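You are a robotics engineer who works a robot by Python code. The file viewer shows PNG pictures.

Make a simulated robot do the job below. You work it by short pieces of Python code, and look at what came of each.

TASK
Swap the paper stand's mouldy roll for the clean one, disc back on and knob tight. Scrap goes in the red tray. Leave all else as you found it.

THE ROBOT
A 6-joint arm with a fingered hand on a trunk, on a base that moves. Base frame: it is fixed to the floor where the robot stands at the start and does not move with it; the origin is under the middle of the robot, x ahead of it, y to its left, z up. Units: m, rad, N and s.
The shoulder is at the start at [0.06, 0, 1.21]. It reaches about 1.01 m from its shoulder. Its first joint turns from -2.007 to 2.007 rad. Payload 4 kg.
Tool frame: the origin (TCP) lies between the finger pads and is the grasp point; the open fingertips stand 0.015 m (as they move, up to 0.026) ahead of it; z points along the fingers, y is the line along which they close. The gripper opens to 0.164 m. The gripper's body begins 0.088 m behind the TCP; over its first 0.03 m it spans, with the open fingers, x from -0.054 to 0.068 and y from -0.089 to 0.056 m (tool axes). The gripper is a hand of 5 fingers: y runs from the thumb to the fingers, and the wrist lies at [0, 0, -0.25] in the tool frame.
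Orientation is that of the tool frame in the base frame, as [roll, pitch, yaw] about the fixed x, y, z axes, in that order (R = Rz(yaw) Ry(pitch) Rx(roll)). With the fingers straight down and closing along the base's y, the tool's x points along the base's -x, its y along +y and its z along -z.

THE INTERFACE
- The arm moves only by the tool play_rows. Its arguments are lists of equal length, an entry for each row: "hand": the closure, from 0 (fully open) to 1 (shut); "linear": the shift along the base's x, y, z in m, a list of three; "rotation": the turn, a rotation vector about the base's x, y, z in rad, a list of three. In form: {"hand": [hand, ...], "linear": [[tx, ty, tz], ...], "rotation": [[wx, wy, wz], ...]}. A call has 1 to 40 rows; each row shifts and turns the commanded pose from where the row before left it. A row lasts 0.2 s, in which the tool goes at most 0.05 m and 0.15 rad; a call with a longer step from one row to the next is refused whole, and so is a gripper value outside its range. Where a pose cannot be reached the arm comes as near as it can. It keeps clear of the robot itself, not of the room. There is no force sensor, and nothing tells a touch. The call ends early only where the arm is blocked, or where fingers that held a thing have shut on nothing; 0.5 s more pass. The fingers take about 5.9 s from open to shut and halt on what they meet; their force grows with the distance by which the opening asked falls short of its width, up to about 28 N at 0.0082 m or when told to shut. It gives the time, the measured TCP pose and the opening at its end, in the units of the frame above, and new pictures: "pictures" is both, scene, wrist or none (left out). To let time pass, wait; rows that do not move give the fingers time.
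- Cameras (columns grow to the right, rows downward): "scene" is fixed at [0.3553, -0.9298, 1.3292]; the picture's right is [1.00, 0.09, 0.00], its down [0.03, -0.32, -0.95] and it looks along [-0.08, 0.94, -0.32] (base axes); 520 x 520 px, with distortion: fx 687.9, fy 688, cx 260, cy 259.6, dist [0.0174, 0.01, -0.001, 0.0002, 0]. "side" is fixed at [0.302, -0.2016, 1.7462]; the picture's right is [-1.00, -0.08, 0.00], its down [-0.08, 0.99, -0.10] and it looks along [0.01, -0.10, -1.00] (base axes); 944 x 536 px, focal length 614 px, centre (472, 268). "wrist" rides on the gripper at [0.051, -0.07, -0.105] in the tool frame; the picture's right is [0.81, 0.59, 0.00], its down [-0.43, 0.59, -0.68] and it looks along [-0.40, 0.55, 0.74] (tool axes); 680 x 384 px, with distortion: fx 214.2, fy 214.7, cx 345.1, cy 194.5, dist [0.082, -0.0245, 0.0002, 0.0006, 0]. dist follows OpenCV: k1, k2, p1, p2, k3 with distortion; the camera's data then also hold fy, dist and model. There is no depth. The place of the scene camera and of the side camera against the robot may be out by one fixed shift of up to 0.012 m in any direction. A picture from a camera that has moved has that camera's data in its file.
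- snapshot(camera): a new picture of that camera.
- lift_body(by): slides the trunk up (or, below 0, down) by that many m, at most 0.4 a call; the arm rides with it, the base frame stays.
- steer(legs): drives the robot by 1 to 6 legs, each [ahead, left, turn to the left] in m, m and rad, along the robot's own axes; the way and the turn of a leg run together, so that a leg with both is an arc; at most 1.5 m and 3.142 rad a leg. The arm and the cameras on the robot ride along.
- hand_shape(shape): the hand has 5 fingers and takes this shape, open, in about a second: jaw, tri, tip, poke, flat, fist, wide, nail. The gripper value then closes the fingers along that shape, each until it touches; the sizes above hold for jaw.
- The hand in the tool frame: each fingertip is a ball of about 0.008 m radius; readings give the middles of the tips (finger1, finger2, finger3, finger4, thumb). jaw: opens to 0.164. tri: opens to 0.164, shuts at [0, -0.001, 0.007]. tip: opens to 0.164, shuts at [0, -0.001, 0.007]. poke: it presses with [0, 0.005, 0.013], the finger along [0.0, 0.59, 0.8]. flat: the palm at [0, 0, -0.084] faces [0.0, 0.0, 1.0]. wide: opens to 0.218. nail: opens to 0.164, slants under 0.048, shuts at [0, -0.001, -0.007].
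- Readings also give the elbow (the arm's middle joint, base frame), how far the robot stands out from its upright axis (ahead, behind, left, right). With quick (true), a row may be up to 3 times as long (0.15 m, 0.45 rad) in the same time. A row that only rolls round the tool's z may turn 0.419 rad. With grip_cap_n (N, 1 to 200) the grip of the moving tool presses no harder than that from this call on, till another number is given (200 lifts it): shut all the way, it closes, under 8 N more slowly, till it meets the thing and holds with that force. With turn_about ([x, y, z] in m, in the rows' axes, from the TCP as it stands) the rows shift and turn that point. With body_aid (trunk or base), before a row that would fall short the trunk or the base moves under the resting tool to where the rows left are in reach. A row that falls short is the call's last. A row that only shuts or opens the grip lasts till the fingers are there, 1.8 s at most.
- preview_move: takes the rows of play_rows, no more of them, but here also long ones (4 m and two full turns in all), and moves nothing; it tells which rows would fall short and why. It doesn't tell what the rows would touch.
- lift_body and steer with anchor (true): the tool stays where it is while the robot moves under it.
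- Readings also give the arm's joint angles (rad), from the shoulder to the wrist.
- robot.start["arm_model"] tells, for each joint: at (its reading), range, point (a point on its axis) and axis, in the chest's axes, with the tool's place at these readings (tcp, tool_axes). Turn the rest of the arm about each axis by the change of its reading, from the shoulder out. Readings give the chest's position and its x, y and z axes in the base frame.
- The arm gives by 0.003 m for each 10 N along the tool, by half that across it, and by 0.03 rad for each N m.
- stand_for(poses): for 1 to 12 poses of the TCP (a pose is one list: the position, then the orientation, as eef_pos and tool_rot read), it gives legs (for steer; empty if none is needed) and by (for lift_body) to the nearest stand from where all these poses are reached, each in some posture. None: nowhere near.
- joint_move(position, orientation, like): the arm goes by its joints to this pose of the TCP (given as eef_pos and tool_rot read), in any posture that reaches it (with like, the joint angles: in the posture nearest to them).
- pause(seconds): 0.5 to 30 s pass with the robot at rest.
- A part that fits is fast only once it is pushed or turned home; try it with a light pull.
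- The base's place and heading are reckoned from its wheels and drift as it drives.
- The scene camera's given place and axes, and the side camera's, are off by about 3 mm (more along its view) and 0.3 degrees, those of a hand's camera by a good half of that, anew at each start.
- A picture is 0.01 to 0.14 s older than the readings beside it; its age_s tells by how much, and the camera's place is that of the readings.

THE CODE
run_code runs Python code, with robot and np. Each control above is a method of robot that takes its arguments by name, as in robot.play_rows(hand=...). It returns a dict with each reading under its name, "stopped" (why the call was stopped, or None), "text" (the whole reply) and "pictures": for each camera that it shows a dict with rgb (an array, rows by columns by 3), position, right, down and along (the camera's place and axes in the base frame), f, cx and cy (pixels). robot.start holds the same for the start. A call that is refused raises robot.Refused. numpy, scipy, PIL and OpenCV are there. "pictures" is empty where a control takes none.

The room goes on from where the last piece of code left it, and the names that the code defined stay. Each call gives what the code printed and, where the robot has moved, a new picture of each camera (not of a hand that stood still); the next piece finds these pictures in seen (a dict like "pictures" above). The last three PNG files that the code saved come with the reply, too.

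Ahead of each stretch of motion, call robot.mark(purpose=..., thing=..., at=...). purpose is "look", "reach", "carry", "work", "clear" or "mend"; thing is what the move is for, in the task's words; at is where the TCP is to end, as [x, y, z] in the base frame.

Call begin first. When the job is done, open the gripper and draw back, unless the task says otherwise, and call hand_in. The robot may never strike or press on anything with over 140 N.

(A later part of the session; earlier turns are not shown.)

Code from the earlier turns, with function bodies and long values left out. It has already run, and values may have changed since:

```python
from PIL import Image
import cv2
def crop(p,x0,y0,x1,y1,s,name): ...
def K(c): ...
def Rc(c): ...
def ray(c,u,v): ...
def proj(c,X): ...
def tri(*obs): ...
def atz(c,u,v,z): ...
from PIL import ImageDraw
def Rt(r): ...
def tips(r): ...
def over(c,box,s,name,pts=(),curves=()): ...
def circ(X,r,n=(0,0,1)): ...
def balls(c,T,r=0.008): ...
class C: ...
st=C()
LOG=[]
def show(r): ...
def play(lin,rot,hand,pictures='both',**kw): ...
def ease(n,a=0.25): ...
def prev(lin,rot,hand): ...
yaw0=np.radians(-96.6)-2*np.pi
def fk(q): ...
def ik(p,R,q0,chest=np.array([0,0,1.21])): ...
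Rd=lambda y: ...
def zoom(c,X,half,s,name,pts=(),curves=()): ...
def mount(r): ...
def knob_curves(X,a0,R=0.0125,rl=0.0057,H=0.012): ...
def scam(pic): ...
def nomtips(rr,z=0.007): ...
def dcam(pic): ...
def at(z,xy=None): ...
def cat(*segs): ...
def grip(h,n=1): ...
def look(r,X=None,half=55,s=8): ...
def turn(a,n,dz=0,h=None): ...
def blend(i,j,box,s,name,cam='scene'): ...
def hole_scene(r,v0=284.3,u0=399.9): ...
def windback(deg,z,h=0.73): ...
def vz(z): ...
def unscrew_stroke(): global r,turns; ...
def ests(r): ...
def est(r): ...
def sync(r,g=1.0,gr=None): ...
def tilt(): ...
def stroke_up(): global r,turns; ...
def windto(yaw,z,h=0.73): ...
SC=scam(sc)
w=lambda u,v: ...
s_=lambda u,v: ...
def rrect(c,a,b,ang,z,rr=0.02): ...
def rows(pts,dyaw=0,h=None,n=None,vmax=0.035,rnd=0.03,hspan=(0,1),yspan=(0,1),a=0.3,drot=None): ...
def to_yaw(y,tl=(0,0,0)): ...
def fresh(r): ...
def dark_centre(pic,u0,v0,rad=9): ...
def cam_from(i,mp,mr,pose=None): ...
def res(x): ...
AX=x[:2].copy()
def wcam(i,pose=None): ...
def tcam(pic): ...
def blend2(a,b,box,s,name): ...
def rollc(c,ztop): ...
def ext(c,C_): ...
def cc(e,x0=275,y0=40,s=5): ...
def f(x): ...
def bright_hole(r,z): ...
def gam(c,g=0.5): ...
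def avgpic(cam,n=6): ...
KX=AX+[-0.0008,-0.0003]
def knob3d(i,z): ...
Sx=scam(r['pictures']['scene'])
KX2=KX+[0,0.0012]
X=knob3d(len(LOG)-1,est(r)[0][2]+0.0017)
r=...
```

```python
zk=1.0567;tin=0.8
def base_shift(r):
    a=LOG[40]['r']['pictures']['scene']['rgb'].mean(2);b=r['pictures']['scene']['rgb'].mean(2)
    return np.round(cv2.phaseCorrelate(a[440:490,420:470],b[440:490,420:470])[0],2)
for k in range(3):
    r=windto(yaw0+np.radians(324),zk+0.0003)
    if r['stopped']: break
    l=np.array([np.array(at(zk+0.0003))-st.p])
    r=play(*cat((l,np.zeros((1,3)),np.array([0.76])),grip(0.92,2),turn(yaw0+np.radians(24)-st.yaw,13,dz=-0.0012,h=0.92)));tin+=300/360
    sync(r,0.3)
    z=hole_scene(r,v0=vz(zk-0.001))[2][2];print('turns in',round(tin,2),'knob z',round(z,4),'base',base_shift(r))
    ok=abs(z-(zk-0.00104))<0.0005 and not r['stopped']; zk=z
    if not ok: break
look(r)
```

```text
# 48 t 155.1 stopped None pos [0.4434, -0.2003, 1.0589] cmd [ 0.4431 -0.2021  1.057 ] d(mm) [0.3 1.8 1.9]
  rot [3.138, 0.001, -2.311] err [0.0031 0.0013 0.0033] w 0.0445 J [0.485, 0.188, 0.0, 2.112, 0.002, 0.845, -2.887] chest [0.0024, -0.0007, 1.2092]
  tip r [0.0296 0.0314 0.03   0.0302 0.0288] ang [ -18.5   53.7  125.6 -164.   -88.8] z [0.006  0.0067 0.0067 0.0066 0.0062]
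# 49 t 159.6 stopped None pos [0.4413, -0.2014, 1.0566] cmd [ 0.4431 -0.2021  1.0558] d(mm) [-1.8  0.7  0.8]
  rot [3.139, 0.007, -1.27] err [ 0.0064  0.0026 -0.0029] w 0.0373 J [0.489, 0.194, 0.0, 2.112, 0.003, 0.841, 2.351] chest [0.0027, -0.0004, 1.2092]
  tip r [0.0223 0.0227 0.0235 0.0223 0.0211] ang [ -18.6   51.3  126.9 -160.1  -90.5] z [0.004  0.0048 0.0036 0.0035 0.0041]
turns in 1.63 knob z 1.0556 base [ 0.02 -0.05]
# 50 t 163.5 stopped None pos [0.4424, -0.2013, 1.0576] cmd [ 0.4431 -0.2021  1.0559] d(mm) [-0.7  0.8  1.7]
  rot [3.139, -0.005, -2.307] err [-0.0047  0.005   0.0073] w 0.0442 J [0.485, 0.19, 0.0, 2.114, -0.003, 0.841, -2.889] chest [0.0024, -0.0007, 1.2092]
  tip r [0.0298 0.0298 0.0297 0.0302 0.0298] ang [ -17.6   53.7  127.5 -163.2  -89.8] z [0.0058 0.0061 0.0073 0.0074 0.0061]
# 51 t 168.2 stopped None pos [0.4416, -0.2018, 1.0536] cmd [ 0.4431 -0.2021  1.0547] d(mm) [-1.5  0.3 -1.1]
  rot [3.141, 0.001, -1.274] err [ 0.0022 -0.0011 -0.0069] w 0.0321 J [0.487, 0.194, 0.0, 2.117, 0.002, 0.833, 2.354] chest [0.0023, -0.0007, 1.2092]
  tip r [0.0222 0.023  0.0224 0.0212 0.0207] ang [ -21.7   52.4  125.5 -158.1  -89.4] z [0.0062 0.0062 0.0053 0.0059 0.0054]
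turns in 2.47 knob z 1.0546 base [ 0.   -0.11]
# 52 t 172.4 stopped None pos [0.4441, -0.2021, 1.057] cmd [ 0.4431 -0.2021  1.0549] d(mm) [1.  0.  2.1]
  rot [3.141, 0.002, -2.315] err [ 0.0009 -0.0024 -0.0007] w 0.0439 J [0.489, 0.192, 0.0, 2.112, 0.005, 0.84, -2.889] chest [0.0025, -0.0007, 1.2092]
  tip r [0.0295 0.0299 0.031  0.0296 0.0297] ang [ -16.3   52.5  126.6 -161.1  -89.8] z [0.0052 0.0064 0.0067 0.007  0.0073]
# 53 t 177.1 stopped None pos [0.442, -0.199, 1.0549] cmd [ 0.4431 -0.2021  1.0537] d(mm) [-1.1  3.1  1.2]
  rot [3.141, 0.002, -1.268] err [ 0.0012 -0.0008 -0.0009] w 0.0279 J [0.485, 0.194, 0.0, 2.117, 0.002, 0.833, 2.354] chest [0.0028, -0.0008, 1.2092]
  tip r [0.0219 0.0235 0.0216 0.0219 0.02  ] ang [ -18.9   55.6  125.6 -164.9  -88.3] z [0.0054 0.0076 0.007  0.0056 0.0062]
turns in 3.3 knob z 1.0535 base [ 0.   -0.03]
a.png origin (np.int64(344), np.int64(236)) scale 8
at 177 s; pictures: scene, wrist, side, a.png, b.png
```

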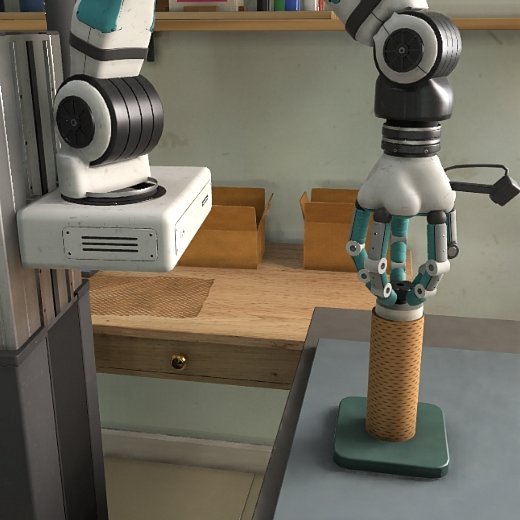

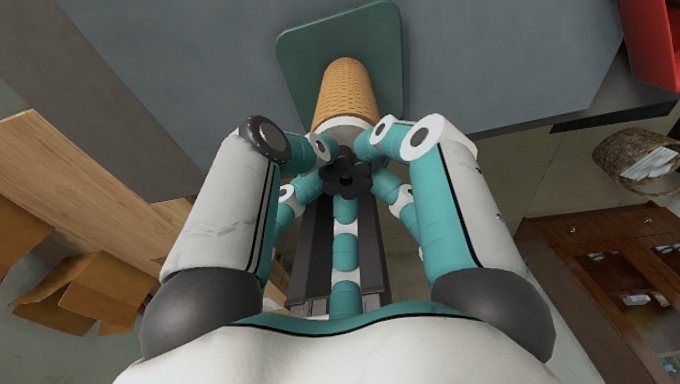

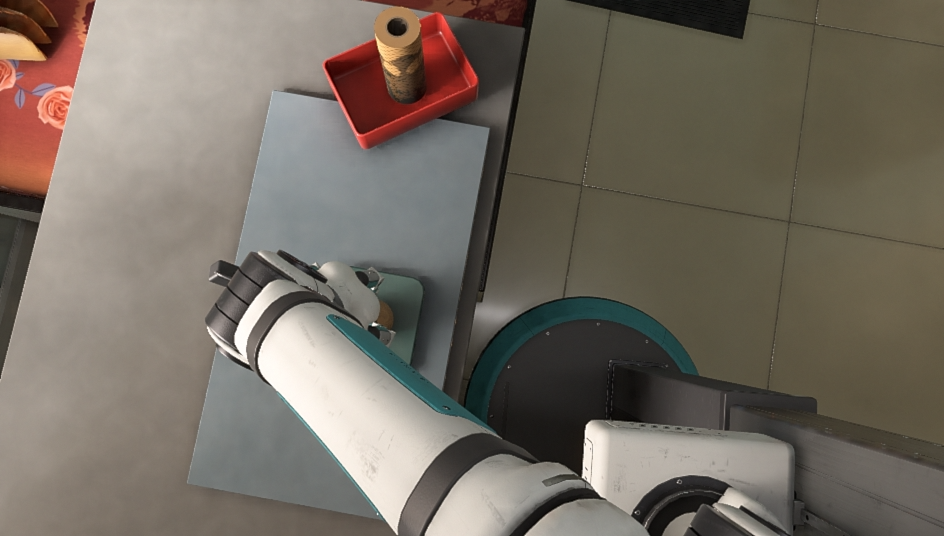

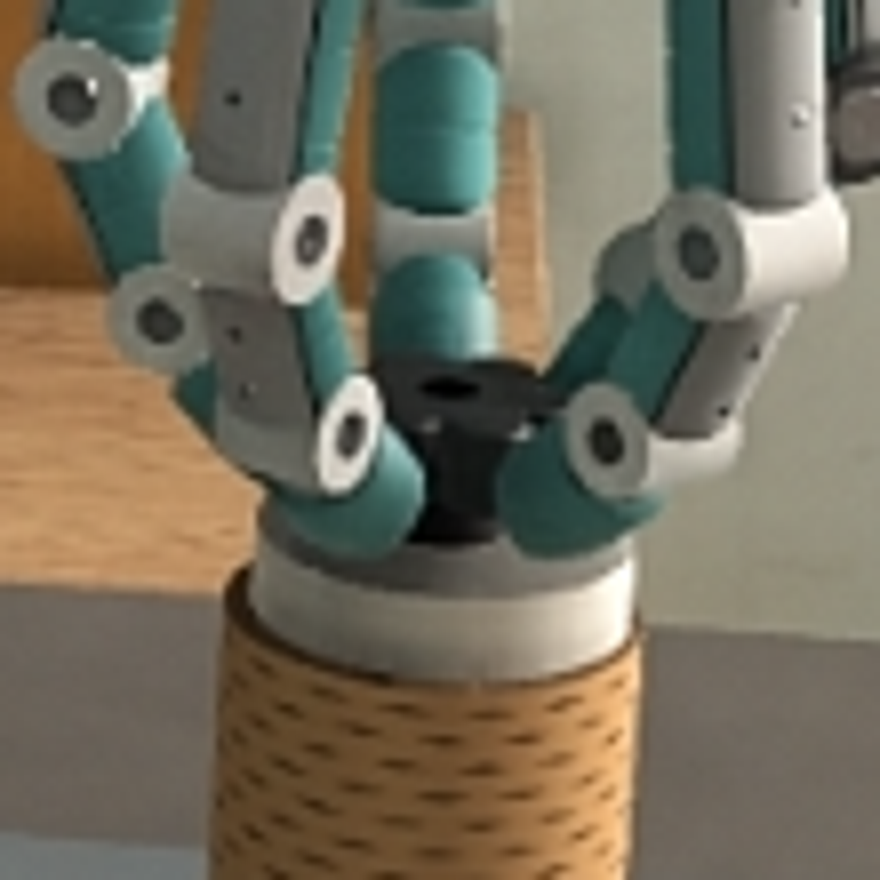

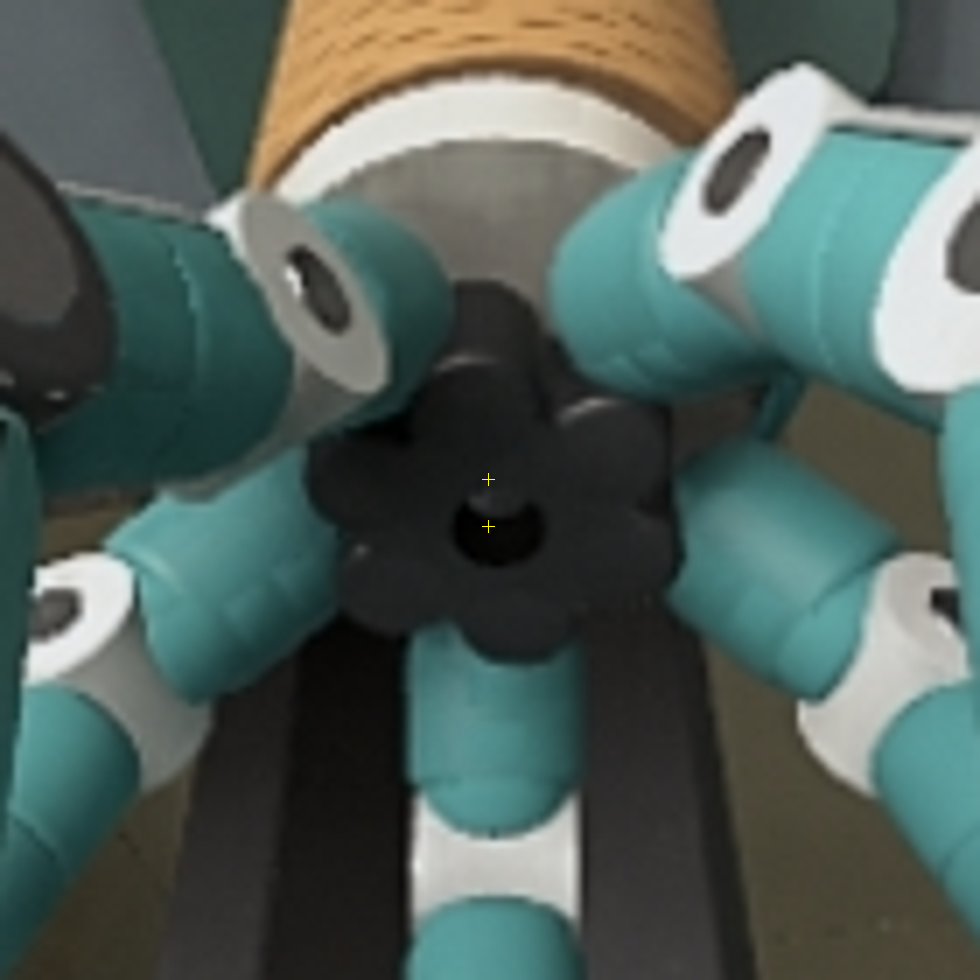

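```python
def topview(i,z=None):
    pic=LOG[i]['r']['pictures']['wrist'];c=tcam(pic);z=0.0005 if z is None else z
    g=np.linspace(-0.026,0.026,420);xx,yy=np.meshgrid(g,g)
    uv=proj(c,np.stack([xx.ravel(),yy.ravel(),np.full(xx.size,z)],1)).astype(np.float32)
    im=cv2.remap(gam(pic,0.55)['rgb'],uv[:,0].reshape(xx.shape),uv[:,1].reshape(xx.shape),cv2.INTER_CUBIC)
    im=Image.fromarray(im);d=ImageDraw.Draw(im)
    for k in range(3):
        a=k*np.pi/3;d.line([210-200*np.cos(a),217-200*np.sin(a),210+200*np.cos(a),217+200*np.sin(a)],fill=(255,255,0))
    d.text((5,5),'#%d'%(i%len(LOG)),fill=(255,0,0));return np.array(im)
def tang(r):
    f=np.array(r['fingertips']);return round(float(np.mean(np.degrees(np.arctan2(f[:,1],f[:,0]))-[-18,54,126,-162,-90])),1)
def roll_shift(r):
    a=LOG[53]['r']['pictures']['scene']['rgb'].mean(2);b=r['pictures']['scene']['rgb'].mean(2)
    return np.round(cv2.phaseCorrelate(a[340:420,378:412],b[340:420,378:412])[0],2)
r=windto(yaw0+np.radians(324),zk+0.0003)
l=np.array([np.array(at(zk+0.0003))-st.p])
r=play(*cat((l,np.zeros((1,3)),np.array([0.76])),grip(0.92,2),turn(np.radians(-180),9,dz=-0.0008,h=0.92)),grip_cap_n=18);tin+=0.5;fresh(r)
print(tin,'tips',tang(r),'base',base_shift(r),'roll',roll_shift(r))
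Image.fromarray(np.hstack([topview(53),topview(-2),topview(-1)])).save('a.png')
```

```text
# 54 t 181.6 stopped None pos [0.4417, -0.2037, 1.0553] cmd [ 0.4431 -0.2021  1.0538] d(mm) [-1.4 -1.6  1.5]
  rot [3.141, 0.003, -2.313] err [ 0.0008 -0.0017  0.0013] w 0.045 J [0.489, 0.194, 0.0, 2.117, 0.002, 0.831, -2.89] chest [0.0025, -0.0007, 1.2092]
  tip r [0.0291 0.0304 0.0297 0.0296 0.0293] ang [ -18.2   51.8  127.1 -162.3  -90.2] z [0.0057 0.007  0.0063 0.0066 0.0061]
# 55 t 184.9 stopped None pos [0.4431, -0.2018, 1.0522] cmd [ 0.4431 -0.2021  1.053 ] d(mm) [ 0.   0.3 -0.8]
  rot [3.135, 0.0, 0.82] err [-0.0031 -0.0053 -0.0083] w 0.0399 J [0.485, 0.192, 0.0, 2.122, -0.003, 0.82, 0.267] chest [0.0015, -0.0004, 1.2089]
  tip r [0.0225 0.022  0.022  0.021  0.0209] ang [ -18.4   54.8  126.5 -161.1  -90. ] z [0.0039 0.0036 0.0041 0.0027 0.0031]
  settle px [0.01 0.02] age 0.033 est [ 0.4441 -0.2027  1.0519]
3.8000000000000003 tips 0.4 base [ 0.04 -0.06] roll [-0.05 -0.02]
at 185 s; pictures: scene, wrist, side, a.png
```

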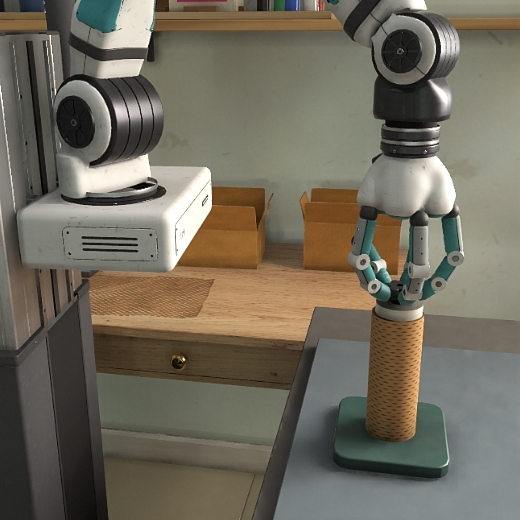

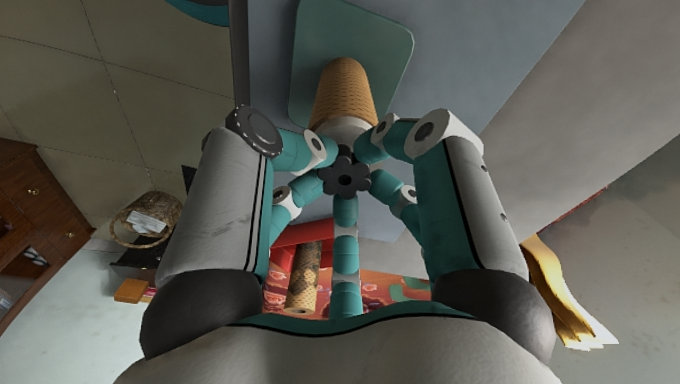

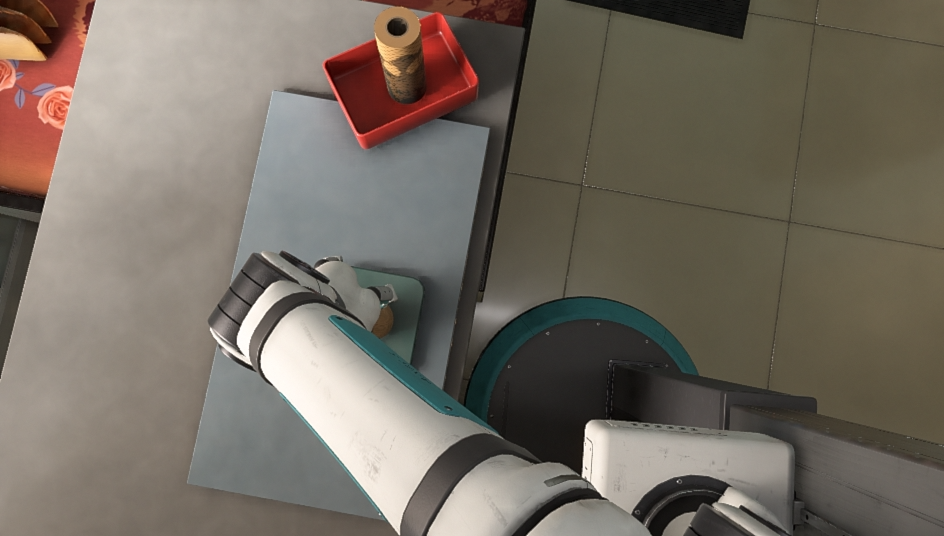

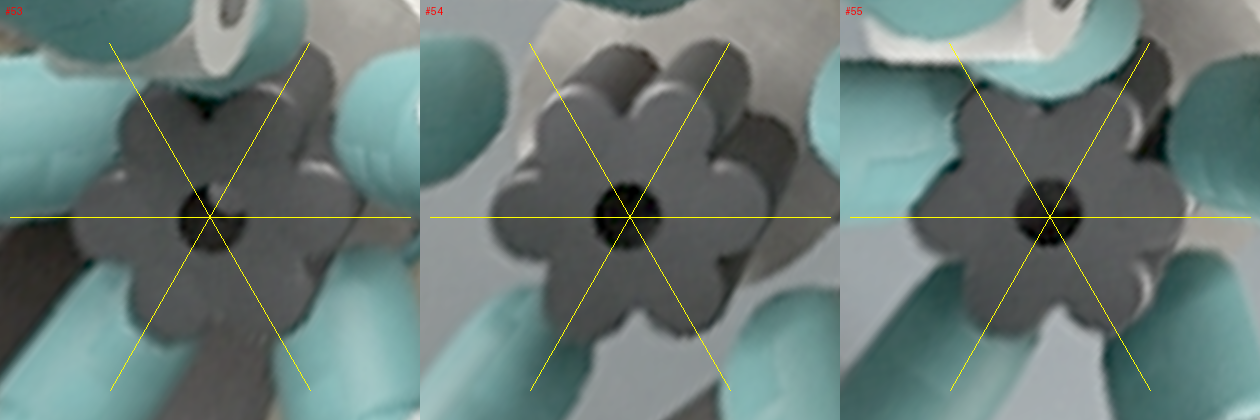

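```python
i0=len(LOG)-1
def yerr(i): return round(float((est(LOG[i]['r'])[1]*LOG[i]['R'].inv()).as_rotvec()[2]),4)
def step(deg):
    global r,tin
    r=play(*turn(np.radians(-deg),3));tin+=deg/360;fresh(r)
    b,ro=base_shift(r),roll_shift(r);print(round(tin,3),'tips',tang(r),'yaw lag',yerr(-1),'base',b,'roll',ro)
    return abs(tang(r))>2.2 or np.abs(b).max()>0.4 or np.abs(ro).max()>0.7 or yerr(-1)-yerr(i0)>0.009 or r['stopped']
print(yerr(i0))
for k in range(3):
    if step(20): break
Image.fromarray(np.hstack([topview(i) for i in range(i0,len(LOG))])).save('a.png')
```

```text
-0.0069
# 56 t 186.0 stopped None pos [0.4426, -0.2017, 1.0521] cmd [ 0.4431 -0.2021  1.053 ] d(mm) [-0.5  0.4 -0.9]
  rot [3.138, 0.002, 0.475] err [-0.003  -0.0008 -0.0042] w 0.0393 J [0.485, 0.194, 0.0, 2.121, -0.005, 0.824, 0.613] chest [0.0016, -0.0002, 1.2089]
  tip r [0.0225 0.022  0.022  0.021  0.0209] ang [ -18.4   54.8  126.5 -161.1  -90. ] z [0.0039 0.0036 0.0041 0.0027 0.0031]
  settle px [-0.01 -0.  ] age 0.038 est [ 0.4436 -0.2027  1.0516]
3.856 tips 0.4 yaw lag -0.0035 base [-0.07 -0.03] roll [-0.08 -0.01]
# 57 t 187.0 stopped None pos [0.4422, -0.2014, 1.0527] cmd [ 0.4431 -0.2021  1.053 ] d(mm) [-0.9  0.7 -0.3]
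  rot [3.138, 0.004, 0.129] err [-0.0034  0.0022 -0.0011] w 0.0394 J [0.483, 0.197, 0.0, 2.117, -0.005, 0.829, 0.958] chest [0.0011, -0.0004, 1.2089]
  tip r [0.0225 0.022  0.022  0.021  0.0209] ang [ -18.4   54.8  126.5 -161.1  -90. ] z [0.0039 0.0036 0.0041 0.0027 0.0031]
  settle px [-0.  0.] age 0.041 est [ 0.443  -0.2021  1.0522]
3.911 tips 0.4 yaw lag 0.0011 base [-0.08 -0.04] roll [0.02 0.01]
# 58 t 188.0 stopped None pos [0.4421, -0.2011, 1.0526] cmd [ 0.4431 -0.2021  1.053 ] d(mm) [-1.   1.  -0.4]
  rot [3.14, -0.002, -0.219] err [-0.0017 -0.003  -0.0001] w 0.0393 J [0.485, 0.194, 0.0, 2.122, -0.002, 0.822, 1.306] chest [0.001, -0.0005, 1.2089]
  tip r [0.0225 0.022  0.022  0.0216 0.0209] ang [ -18.4   54.8  126.5 -165.3  -90. ] z [0.0039 0.0036 0.0041 0.003  0.0031]
  settle px [-0.02  0.01] age 0.045 est [ 0.4428 -0.202   1.0516]
3.967 tips -0.5 yaw lag 0.0001 base [-0.05 -0.05] roll [0.02 0.01]
at 188 s; pictures: scene, wrist, side, a.png
```

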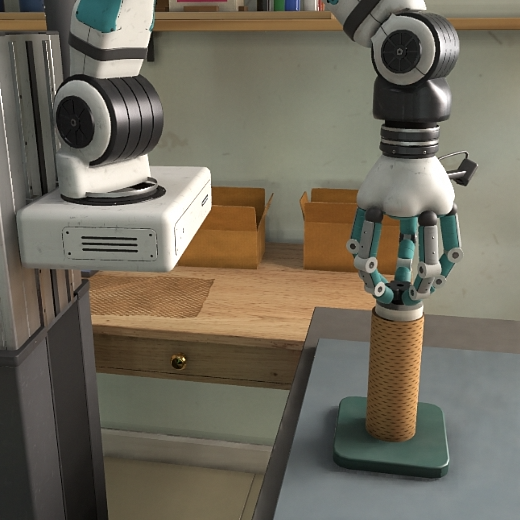

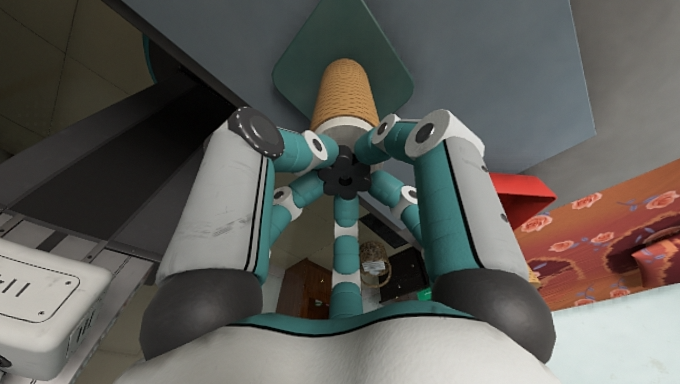

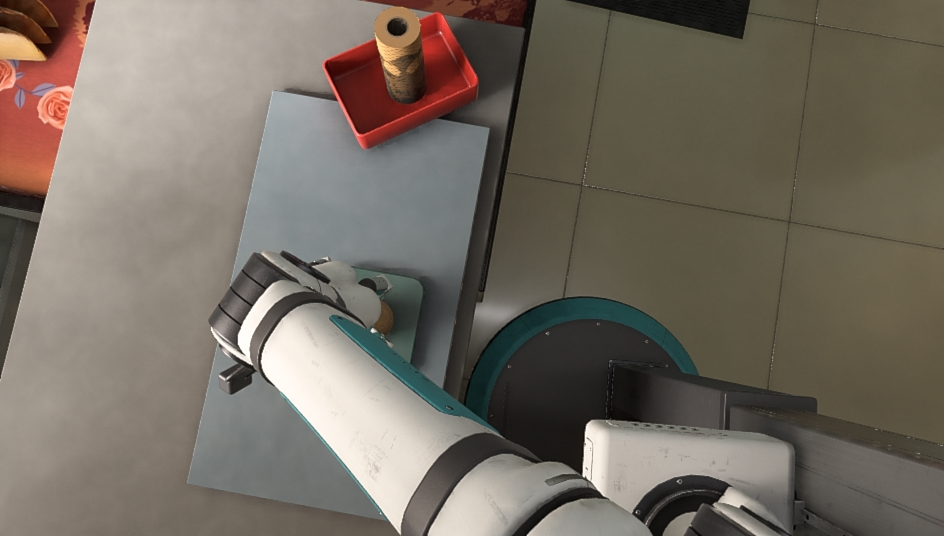

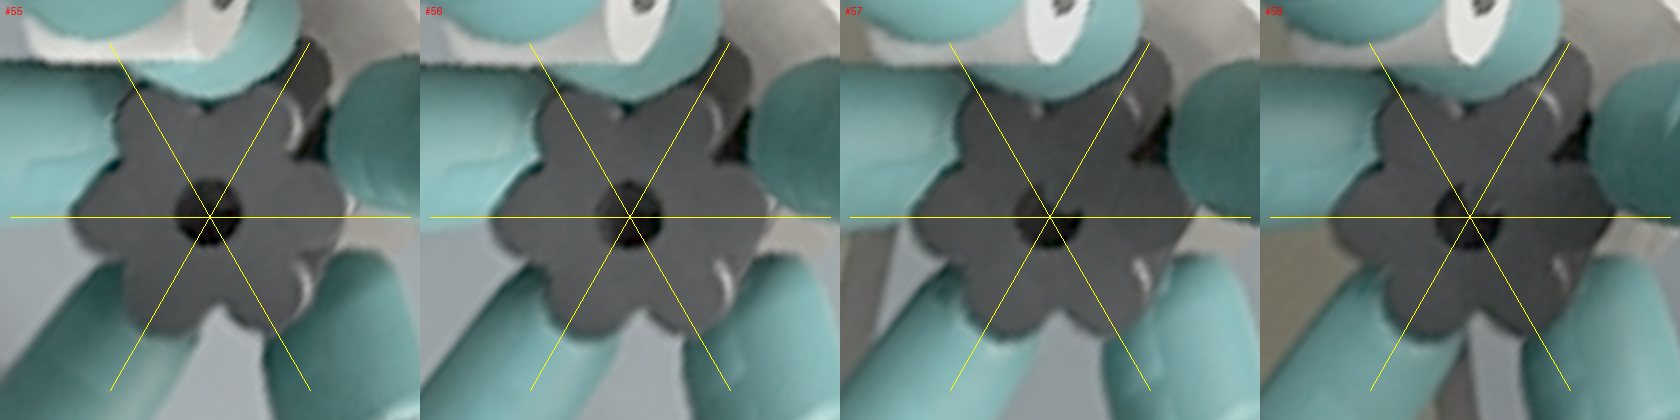

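```python
i0=len(LOG)-1
for k in range(2):
    if step(20): break
Image.fromarray(np.hstack([topview(i) for i in range(i0,len(LOG))])).save('a.png')
zoom(gam(scam(r['pictures']['scene']),0.7),at(1.04),40,12,'b.png')
```

```text
# 59 t 189.0 stopped None pos [0.442, -0.2011, 1.0526] cmd [ 0.4431 -0.2021  1.053 ] d(mm) [-1.1  1.  -0.4]
  rot [3.137, 0.001, -0.576] err [-0.0036  0.0019 -0.008 ] w 0.0392 J [0.483, 0.195, 0.0, 2.119, -0.007, 0.827, 1.667] chest [0.0012, -0.0004, 1.2089]
  tip r [0.0225 0.022  0.022  0.0216 0.0209] ang [ -18.4   54.8  126.5 -165.3  -90. ] z [0.0039 0.0036 0.0041 0.003  0.0031]
  settle px [ 0.02 -0.02] age 0.016 est [ 0.4428 -0.202   1.0517]
4.022 tips -0.5 yaw lag -0.0069 base [-0.1  -0.09] roll [-0.12 -0.03]
# 60 t 189.9 stopped None pos [0.4421, -0.2011, 1.0525] cmd [ 0.4431 -0.2021  1.053 ] d(mm) [-1.   1.  -0.5]
  rot [3.138, 0.0, -0.919] err [-0.0029  0.0016 -0.0019] w 0.0391 J [0.483, 0.197, 0.0, 2.117, -0.003, 0.829, 2.009] chest [0.0014, 0.0009, 1.2097]
  tip r [0.0225 0.022  0.022  0.0216 0.021 ] ang [ -18.4   54.8  126.5 -165.3  -88.9] z [0.0039 0.0036 0.0041 0.003  0.0038]
  settle px [-0.01  0.  ] age 0.019 est [ 0.4426 -0.2017  1.0519]
4.078 tips -0.2 yaw lag -0.0021 base [-0.04 -0.07] roll [-0.16  0.01]
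b.png origin (np.int64(359), np.int64(255)) scale 12
at 190 s; pictures: scene, wrist, side, a.png, b.png
```

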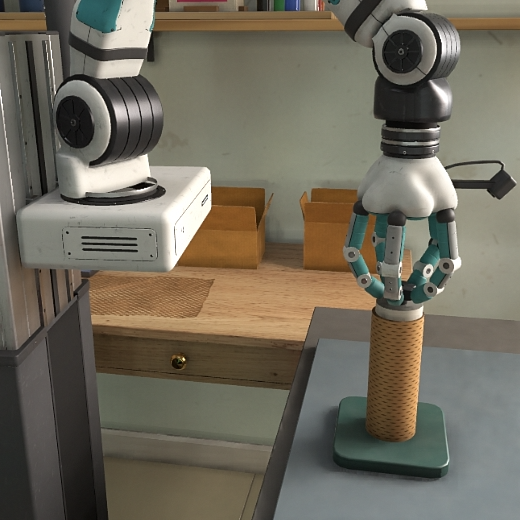

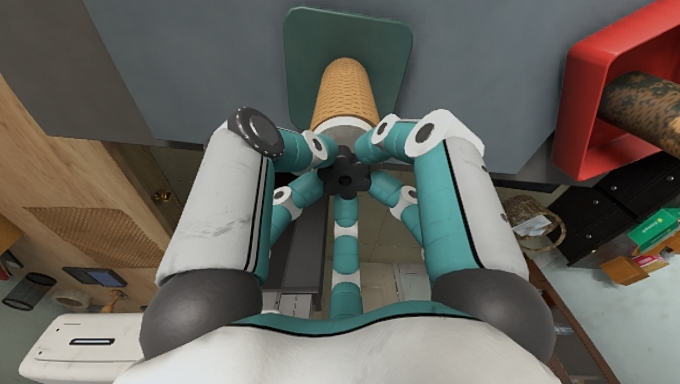

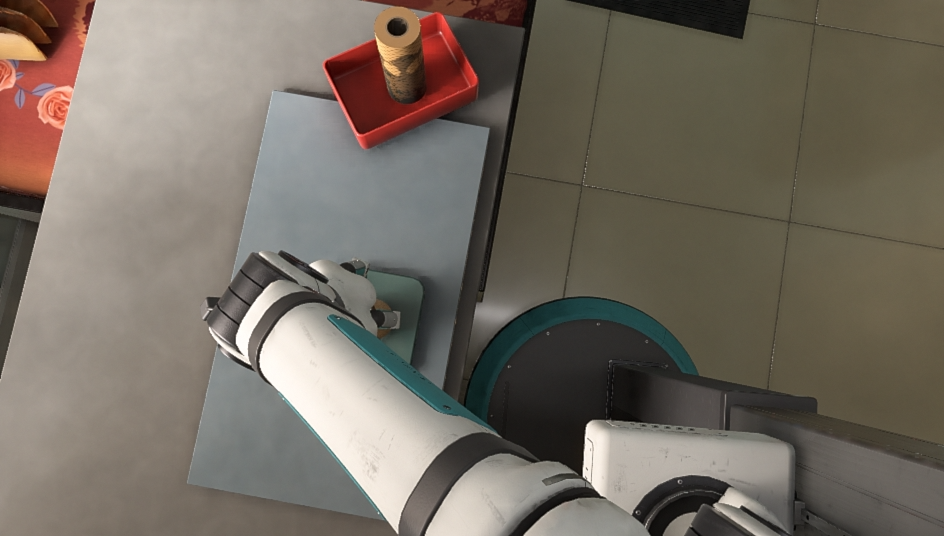

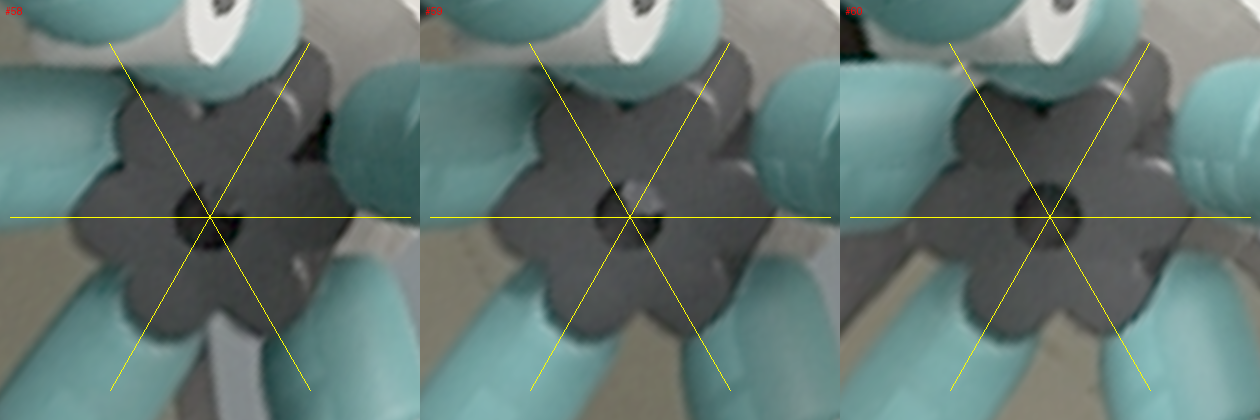

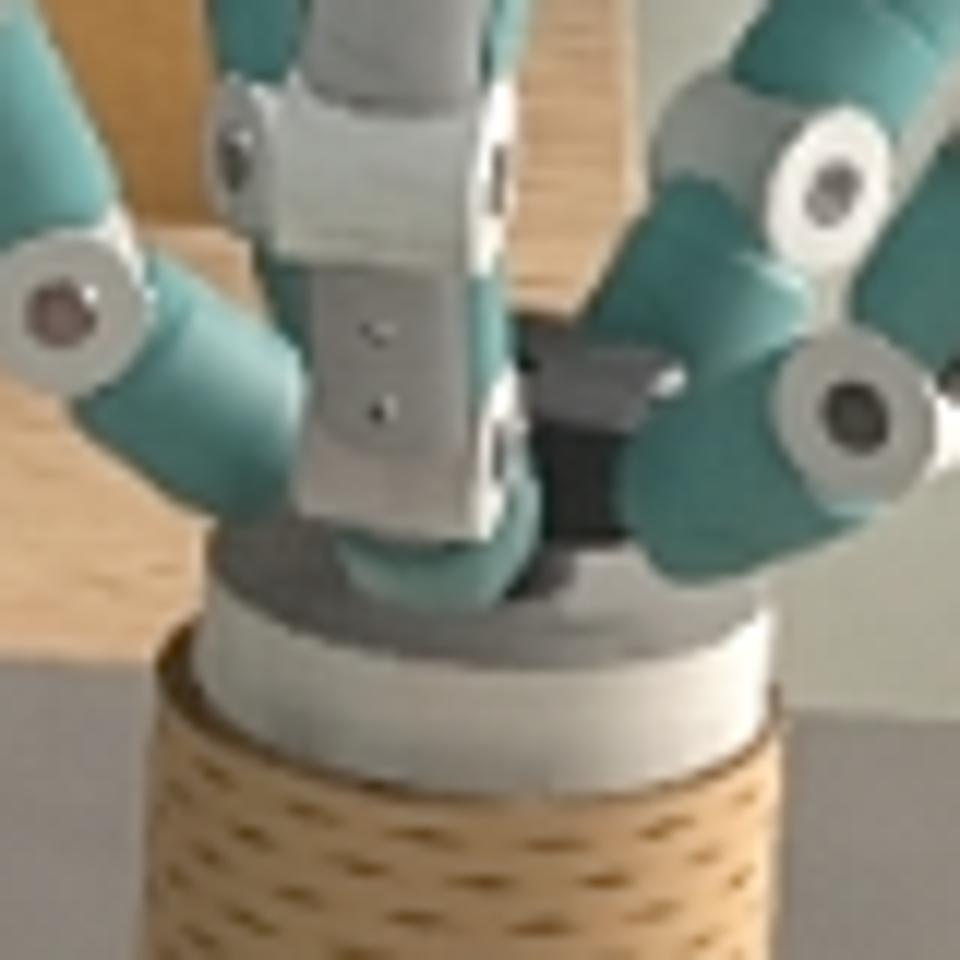

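```python
i0=len(LOG)-1
for dg in (20,24):
    q=step(dg);print(hole_scene(r,v0=vz(1.0526)),'start',hole_scene(LOG[2]['r'],v0=vz(1.0526)))
    if q: break
Image.fromarray(np.hstack([topview(i) for i in range(i0,len(LOG))])).save('a.png')
zoom(gam(scam(r['pictures']['scene']),0.7),at(1.04),40,12,'b.png')
```

```text
# 61 t 190.8 stopped None pos [0.4428, -0.2012, 1.0528] cmd [ 0.4431 -0.2021  1.053 ] d(mm) [-0.3  0.9 -0.2]
  rot [-3.14, -0.002, -1.266] err [-0.0025 -0.003   0.0001] w 0.0391 J [0.485, 0.195, 0.0, 2.119, 0.0, 0.827, 2.353] chest [0.0015, 0.0009, 1.2097]
  tip r [0.0225 0.022  0.0214 0.0216 0.021 ] ang [ -18.4   54.8  124.1 -165.3  -88.9] z [0.0039 0.0036 0.0039 0.003  0.0038]
  settle px [ 0.02 -0.02] age 0.039 est [ 0.4431 -0.2013  1.0516]
4.133 tips -0.7 yaw lag -0.0008 base [-0.07 -0.07] roll [-0.24  0.07]
(np.float64(399.65), np.float64(284.95), array([ 0.443 , -0.2021,  1.0525])) start (np.float64(399.55), np.float64(284.75), array([ 0.4429, -0.2021,  1.0528]))
# 62 t 191.8 stopped None pos [0.4431, -0.2008, 1.0528] cmd [ 0.4431 -0.2021  1.053 ] d(mm) [ 0.   1.3 -0.2]
  rot [3.139, -0.001, -1.685] err [-0.0021  0.0023  0.    ] w 0.0389 J [0.482, 0.197, 0.0, 2.117, -0.003, 0.829, 2.775] chest [0.0015, 0.0006, 1.2097]
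  tip r [0.0224 0.0223 0.0223 0.0199 0.021 ] ang [ -22.6   52.8  123.1 -164.6  -88.9] z [0.0042 0.0048 0.0037 0.0038 0.0038]
  settle px [-0.    0.01] age 0.026 est [ 0.4435 -0.2013  1.0518]
4.2 tips -2.0 yaw lag -0.0001 base [-0.08 -0.03] roll [-0.31  0.07]
(np.float64(399.65), np.float64(285.05), array([ 0.443 , -0.2021,  1.0524])) start (np.float64(399.55), np.float64(284.75), array([ 0.4429, -0.2021,  1.0528]))
b.png origin (np.int64(359), np.int64(255)) scale 12
at 192 s; pictures: scene, wrist, side, a.png, b.png
```

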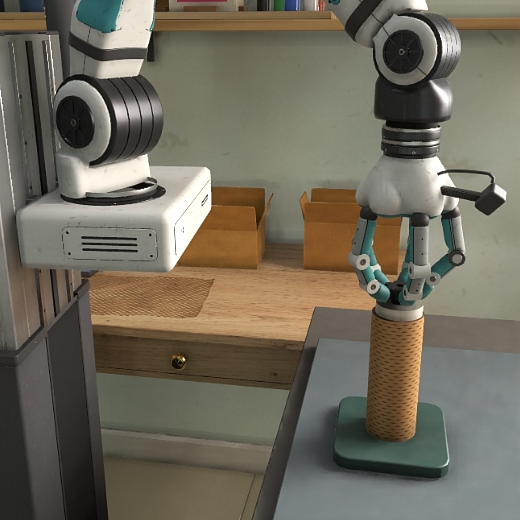

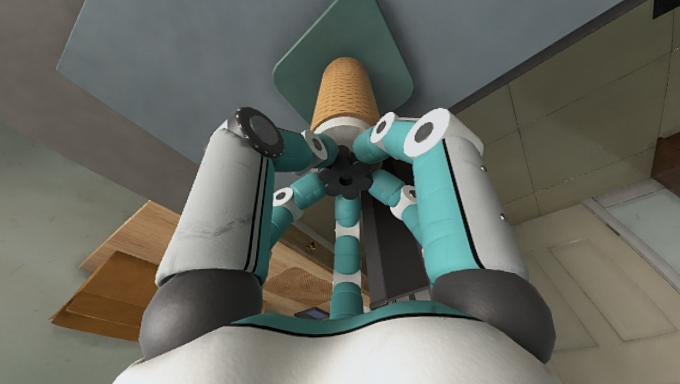

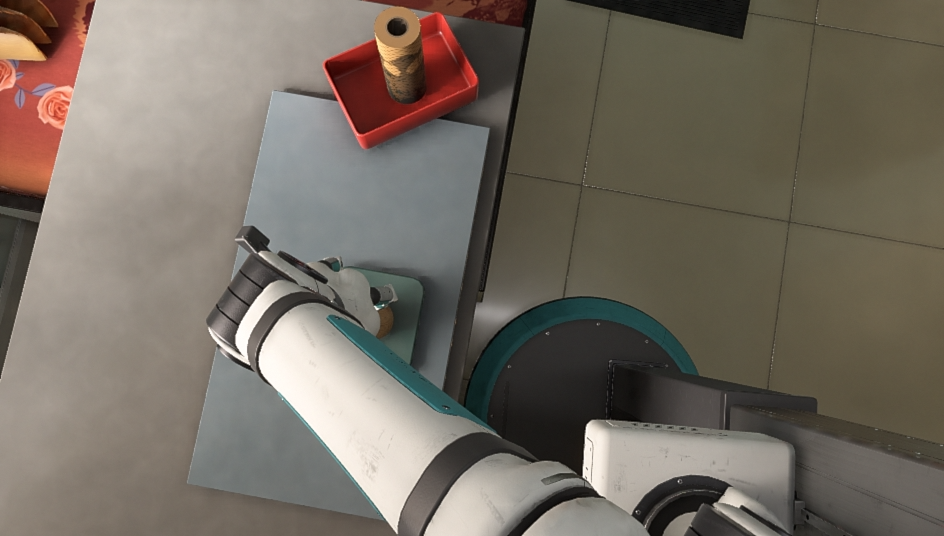

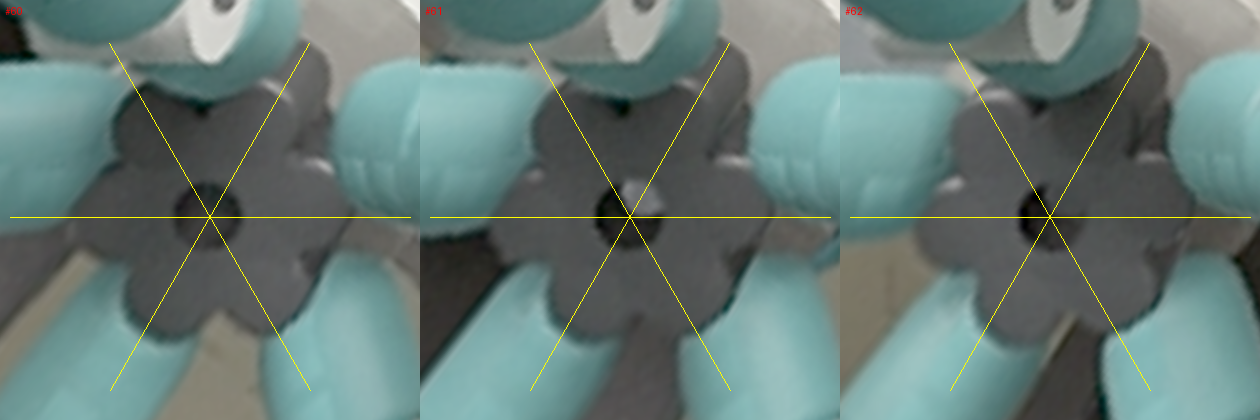

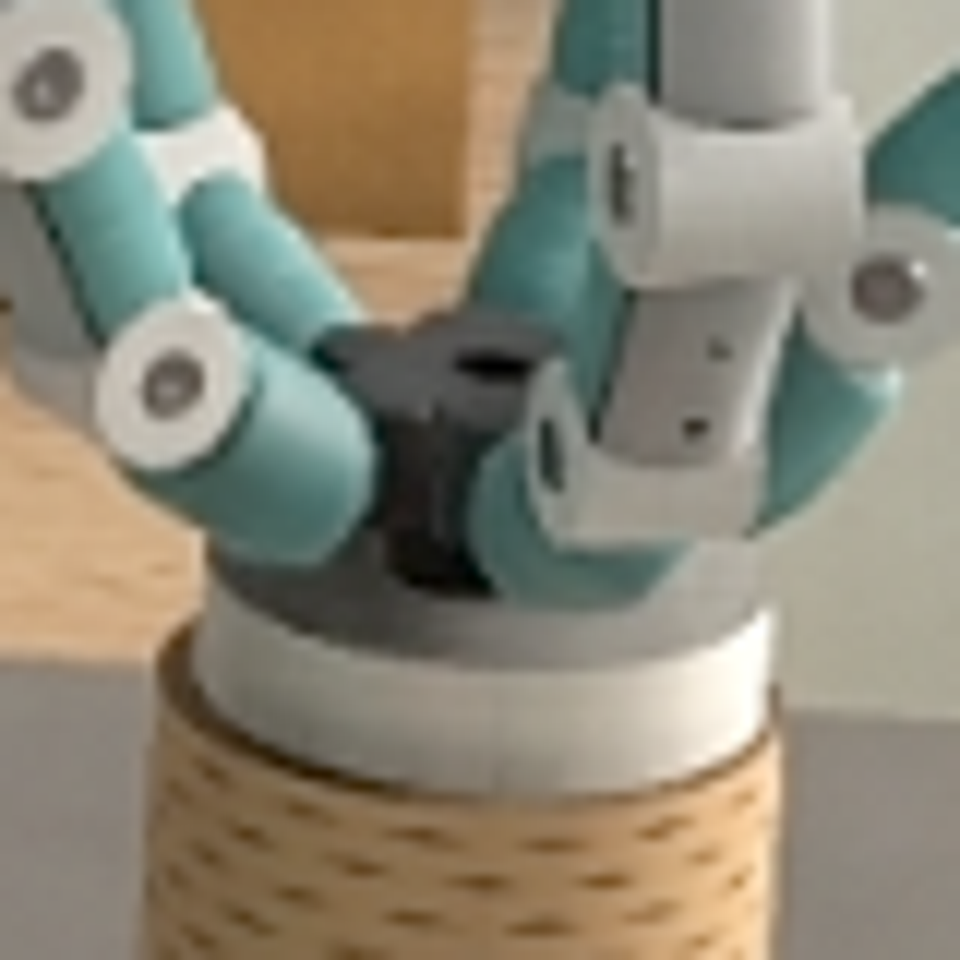

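```python
q=step(10);print(hole_scene(r,v0=vz(1.0526)))
Image.fromarray(np.hstack([topview(i) for i in (-3,-2,-1)])).save('a.png')
blend(-2,-1,(365,260,435,330),12,'b.png')
```

```text
# 63 t 192.8 stopped None pos [0.443, -0.2007, 1.0528] cmd [ 0.4431 -0.2021  1.053 ] d(mm) [-0.1  1.4 -0.2]
  rot [-3.138, -0.002, -1.858] err [-0.0044 -0.003   0.0016] w 0.0387 J [0.483, 0.194, 0.0, 2.122, -0.002, 0.824, 2.946] chest [0.0018, 0.0006, 1.2097]
  tip r [0.0235 0.0223 0.0223 0.02   0.021 ] ang [ -20.1   52.8  123.1 -166.7  -88.9] z [0.004  0.0048 0.0037 0.0046 0.0038]
  settle px [-0.01 -0.01] age 0.03 est [ 0.4429 -0.2012  1.0514]
4.228 tips -2.0 yaw lag 0.0025 base [-0.04 -0.02] roll [-0.47  0.1 ]
(np.float64(398.75), np.float64(285.05), array([ 0.442 , -0.2021,  1.0524]))
at 193 s; pictures: scene, wrist, side, a.png, b.png
```

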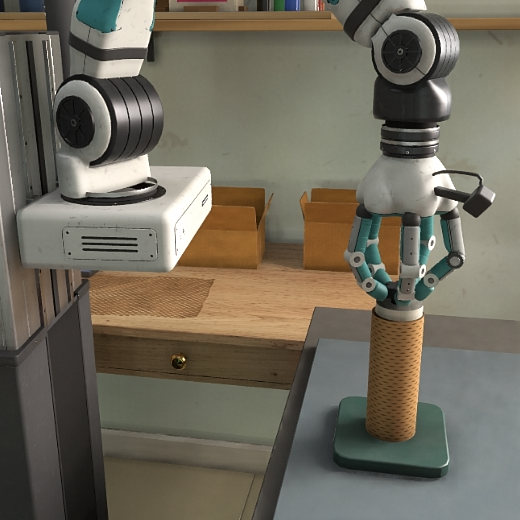

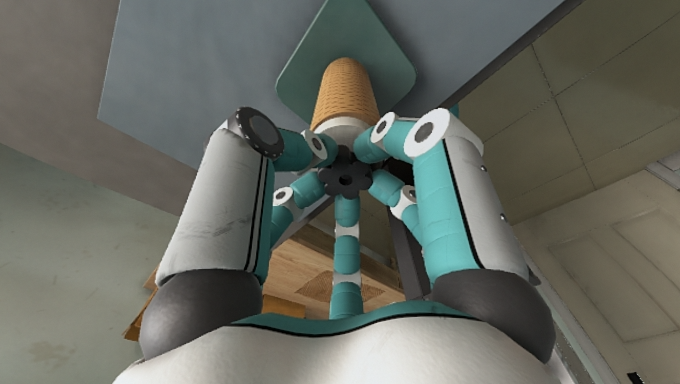

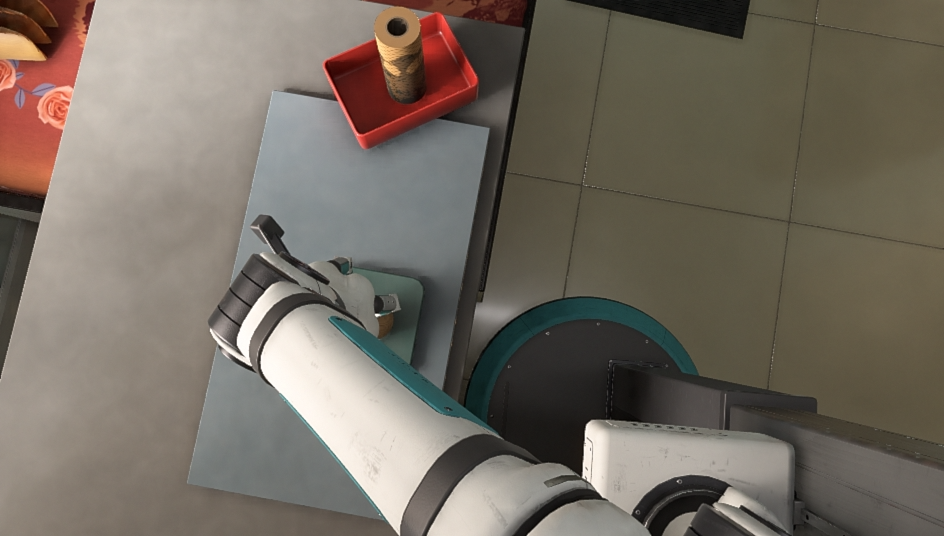

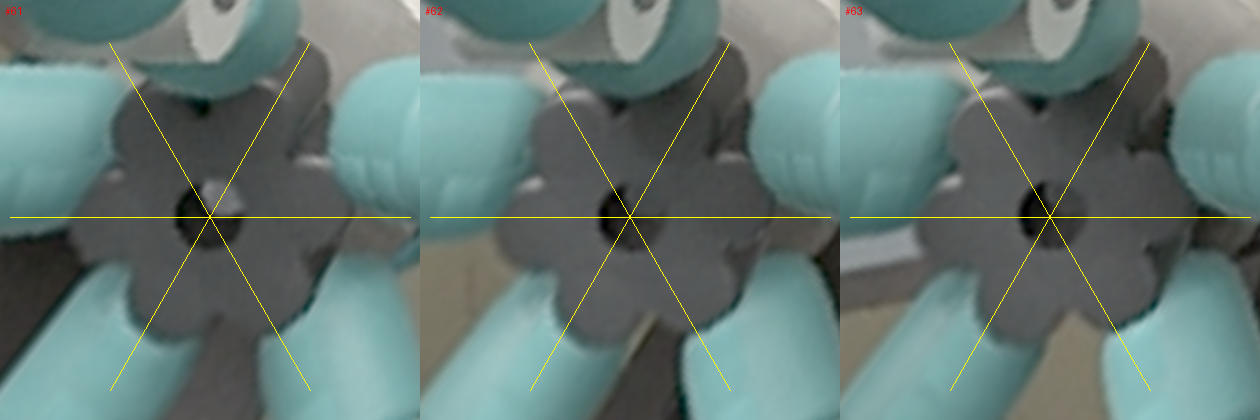

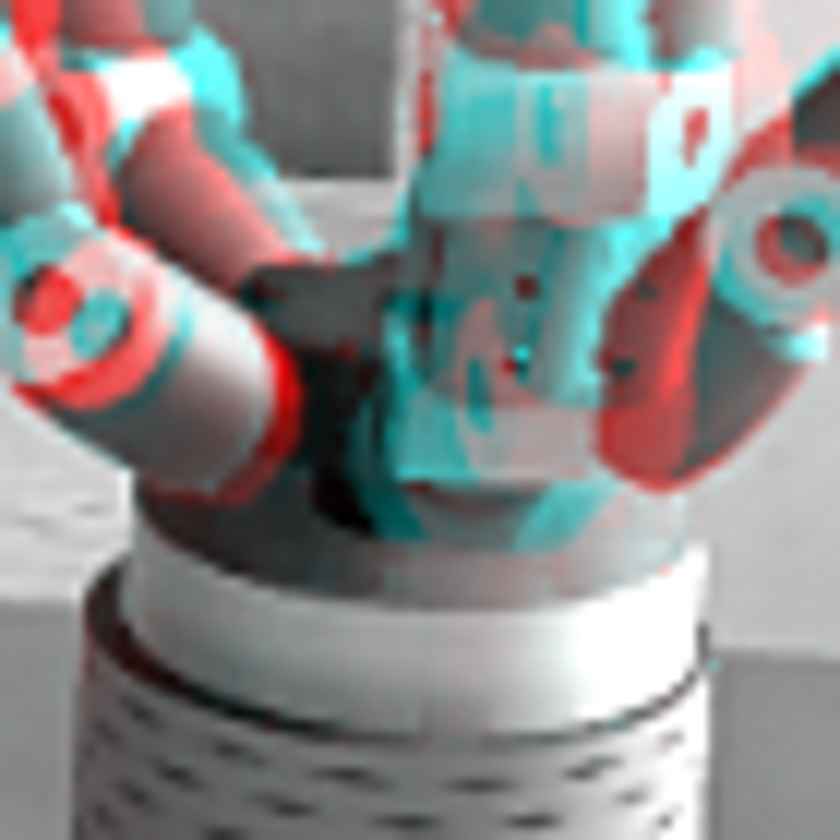

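```python
sync(r,0.5)
r=windto(st.yaw+np.radians(125),1.0530);fresh(r)
l=np.array([np.array(at(1.0530))-st.p])
r=play(*cat((l,np.zeros((1,3)),np.array([0.76])),grip(0.92,2),turn(np.radians(-20),4,h=0.92)),grip_cap_n=24);fresh(r)
print('tips',tang(r),'yaw lag',yerr(-1),'base',base_shift(r),'roll',roll_shift(r))
Image.fromarray(np.hstack([topview(i) for i in (-3,-2,-1)])).save('a.png')
```

```text
# 64 t 195.3 stopped None pos [0.4429, -0.2012, 1.0547] cmd [ 0.4431 -0.2021  1.053 ] d(mm) [-0.2  0.9  1.7]
  rot [-3.14, -0.001, 0.321] err [ 0.0006 -0.0003 -0.0024] w 0.0423 J [0.485, 0.194, 0.0, 2.117, 0.003, 0.833, 0.763] chest [0.0015, 0.001, 1.2097]
  tip r [0.0245 0.0255 0.0252 0.0241 0.0245] ang [ -18.6   53.8  122.9 -163.4  -90. ] z [0.0047 0.0045 0.0053 0.0026 0.0041]
  settle px [-0.01  0.01] age 0.039 est [ 0.443  -0.2011  1.0534]
# 65 t 197.7 stopped None pos [0.4418, -0.1996, 1.0536] cmd [ 0.4431 -0.2021  1.053 ] d(mm) [-1.3  2.5  0.6]
  rot [3.141, -0.006, -0.02] err [-0.0025 -0.0052  0.0069] w 0.0358 J [0.485, 0.19, 0.0, 2.124, 0.002, 0.822, 1.103] chest [0.0015, 0.0012, 1.2097]
  tip r [0.0204 0.0236 0.0223 0.019  0.0198] ang [ -25.2   47.1  122.6 -164.1  -90. ] z [0.0039 0.0045 0.0041 0.003  0.0033]
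  settle px [-0.   -0.03] age 0.015 est [ 0.4425 -0.2007  1.0528]
tips -3.9 yaw lag 0.0077 base [-0.05 -0.07] roll [-0.39  0.14]
at 198 s; pictures: scene, wrist, side, a.png
```

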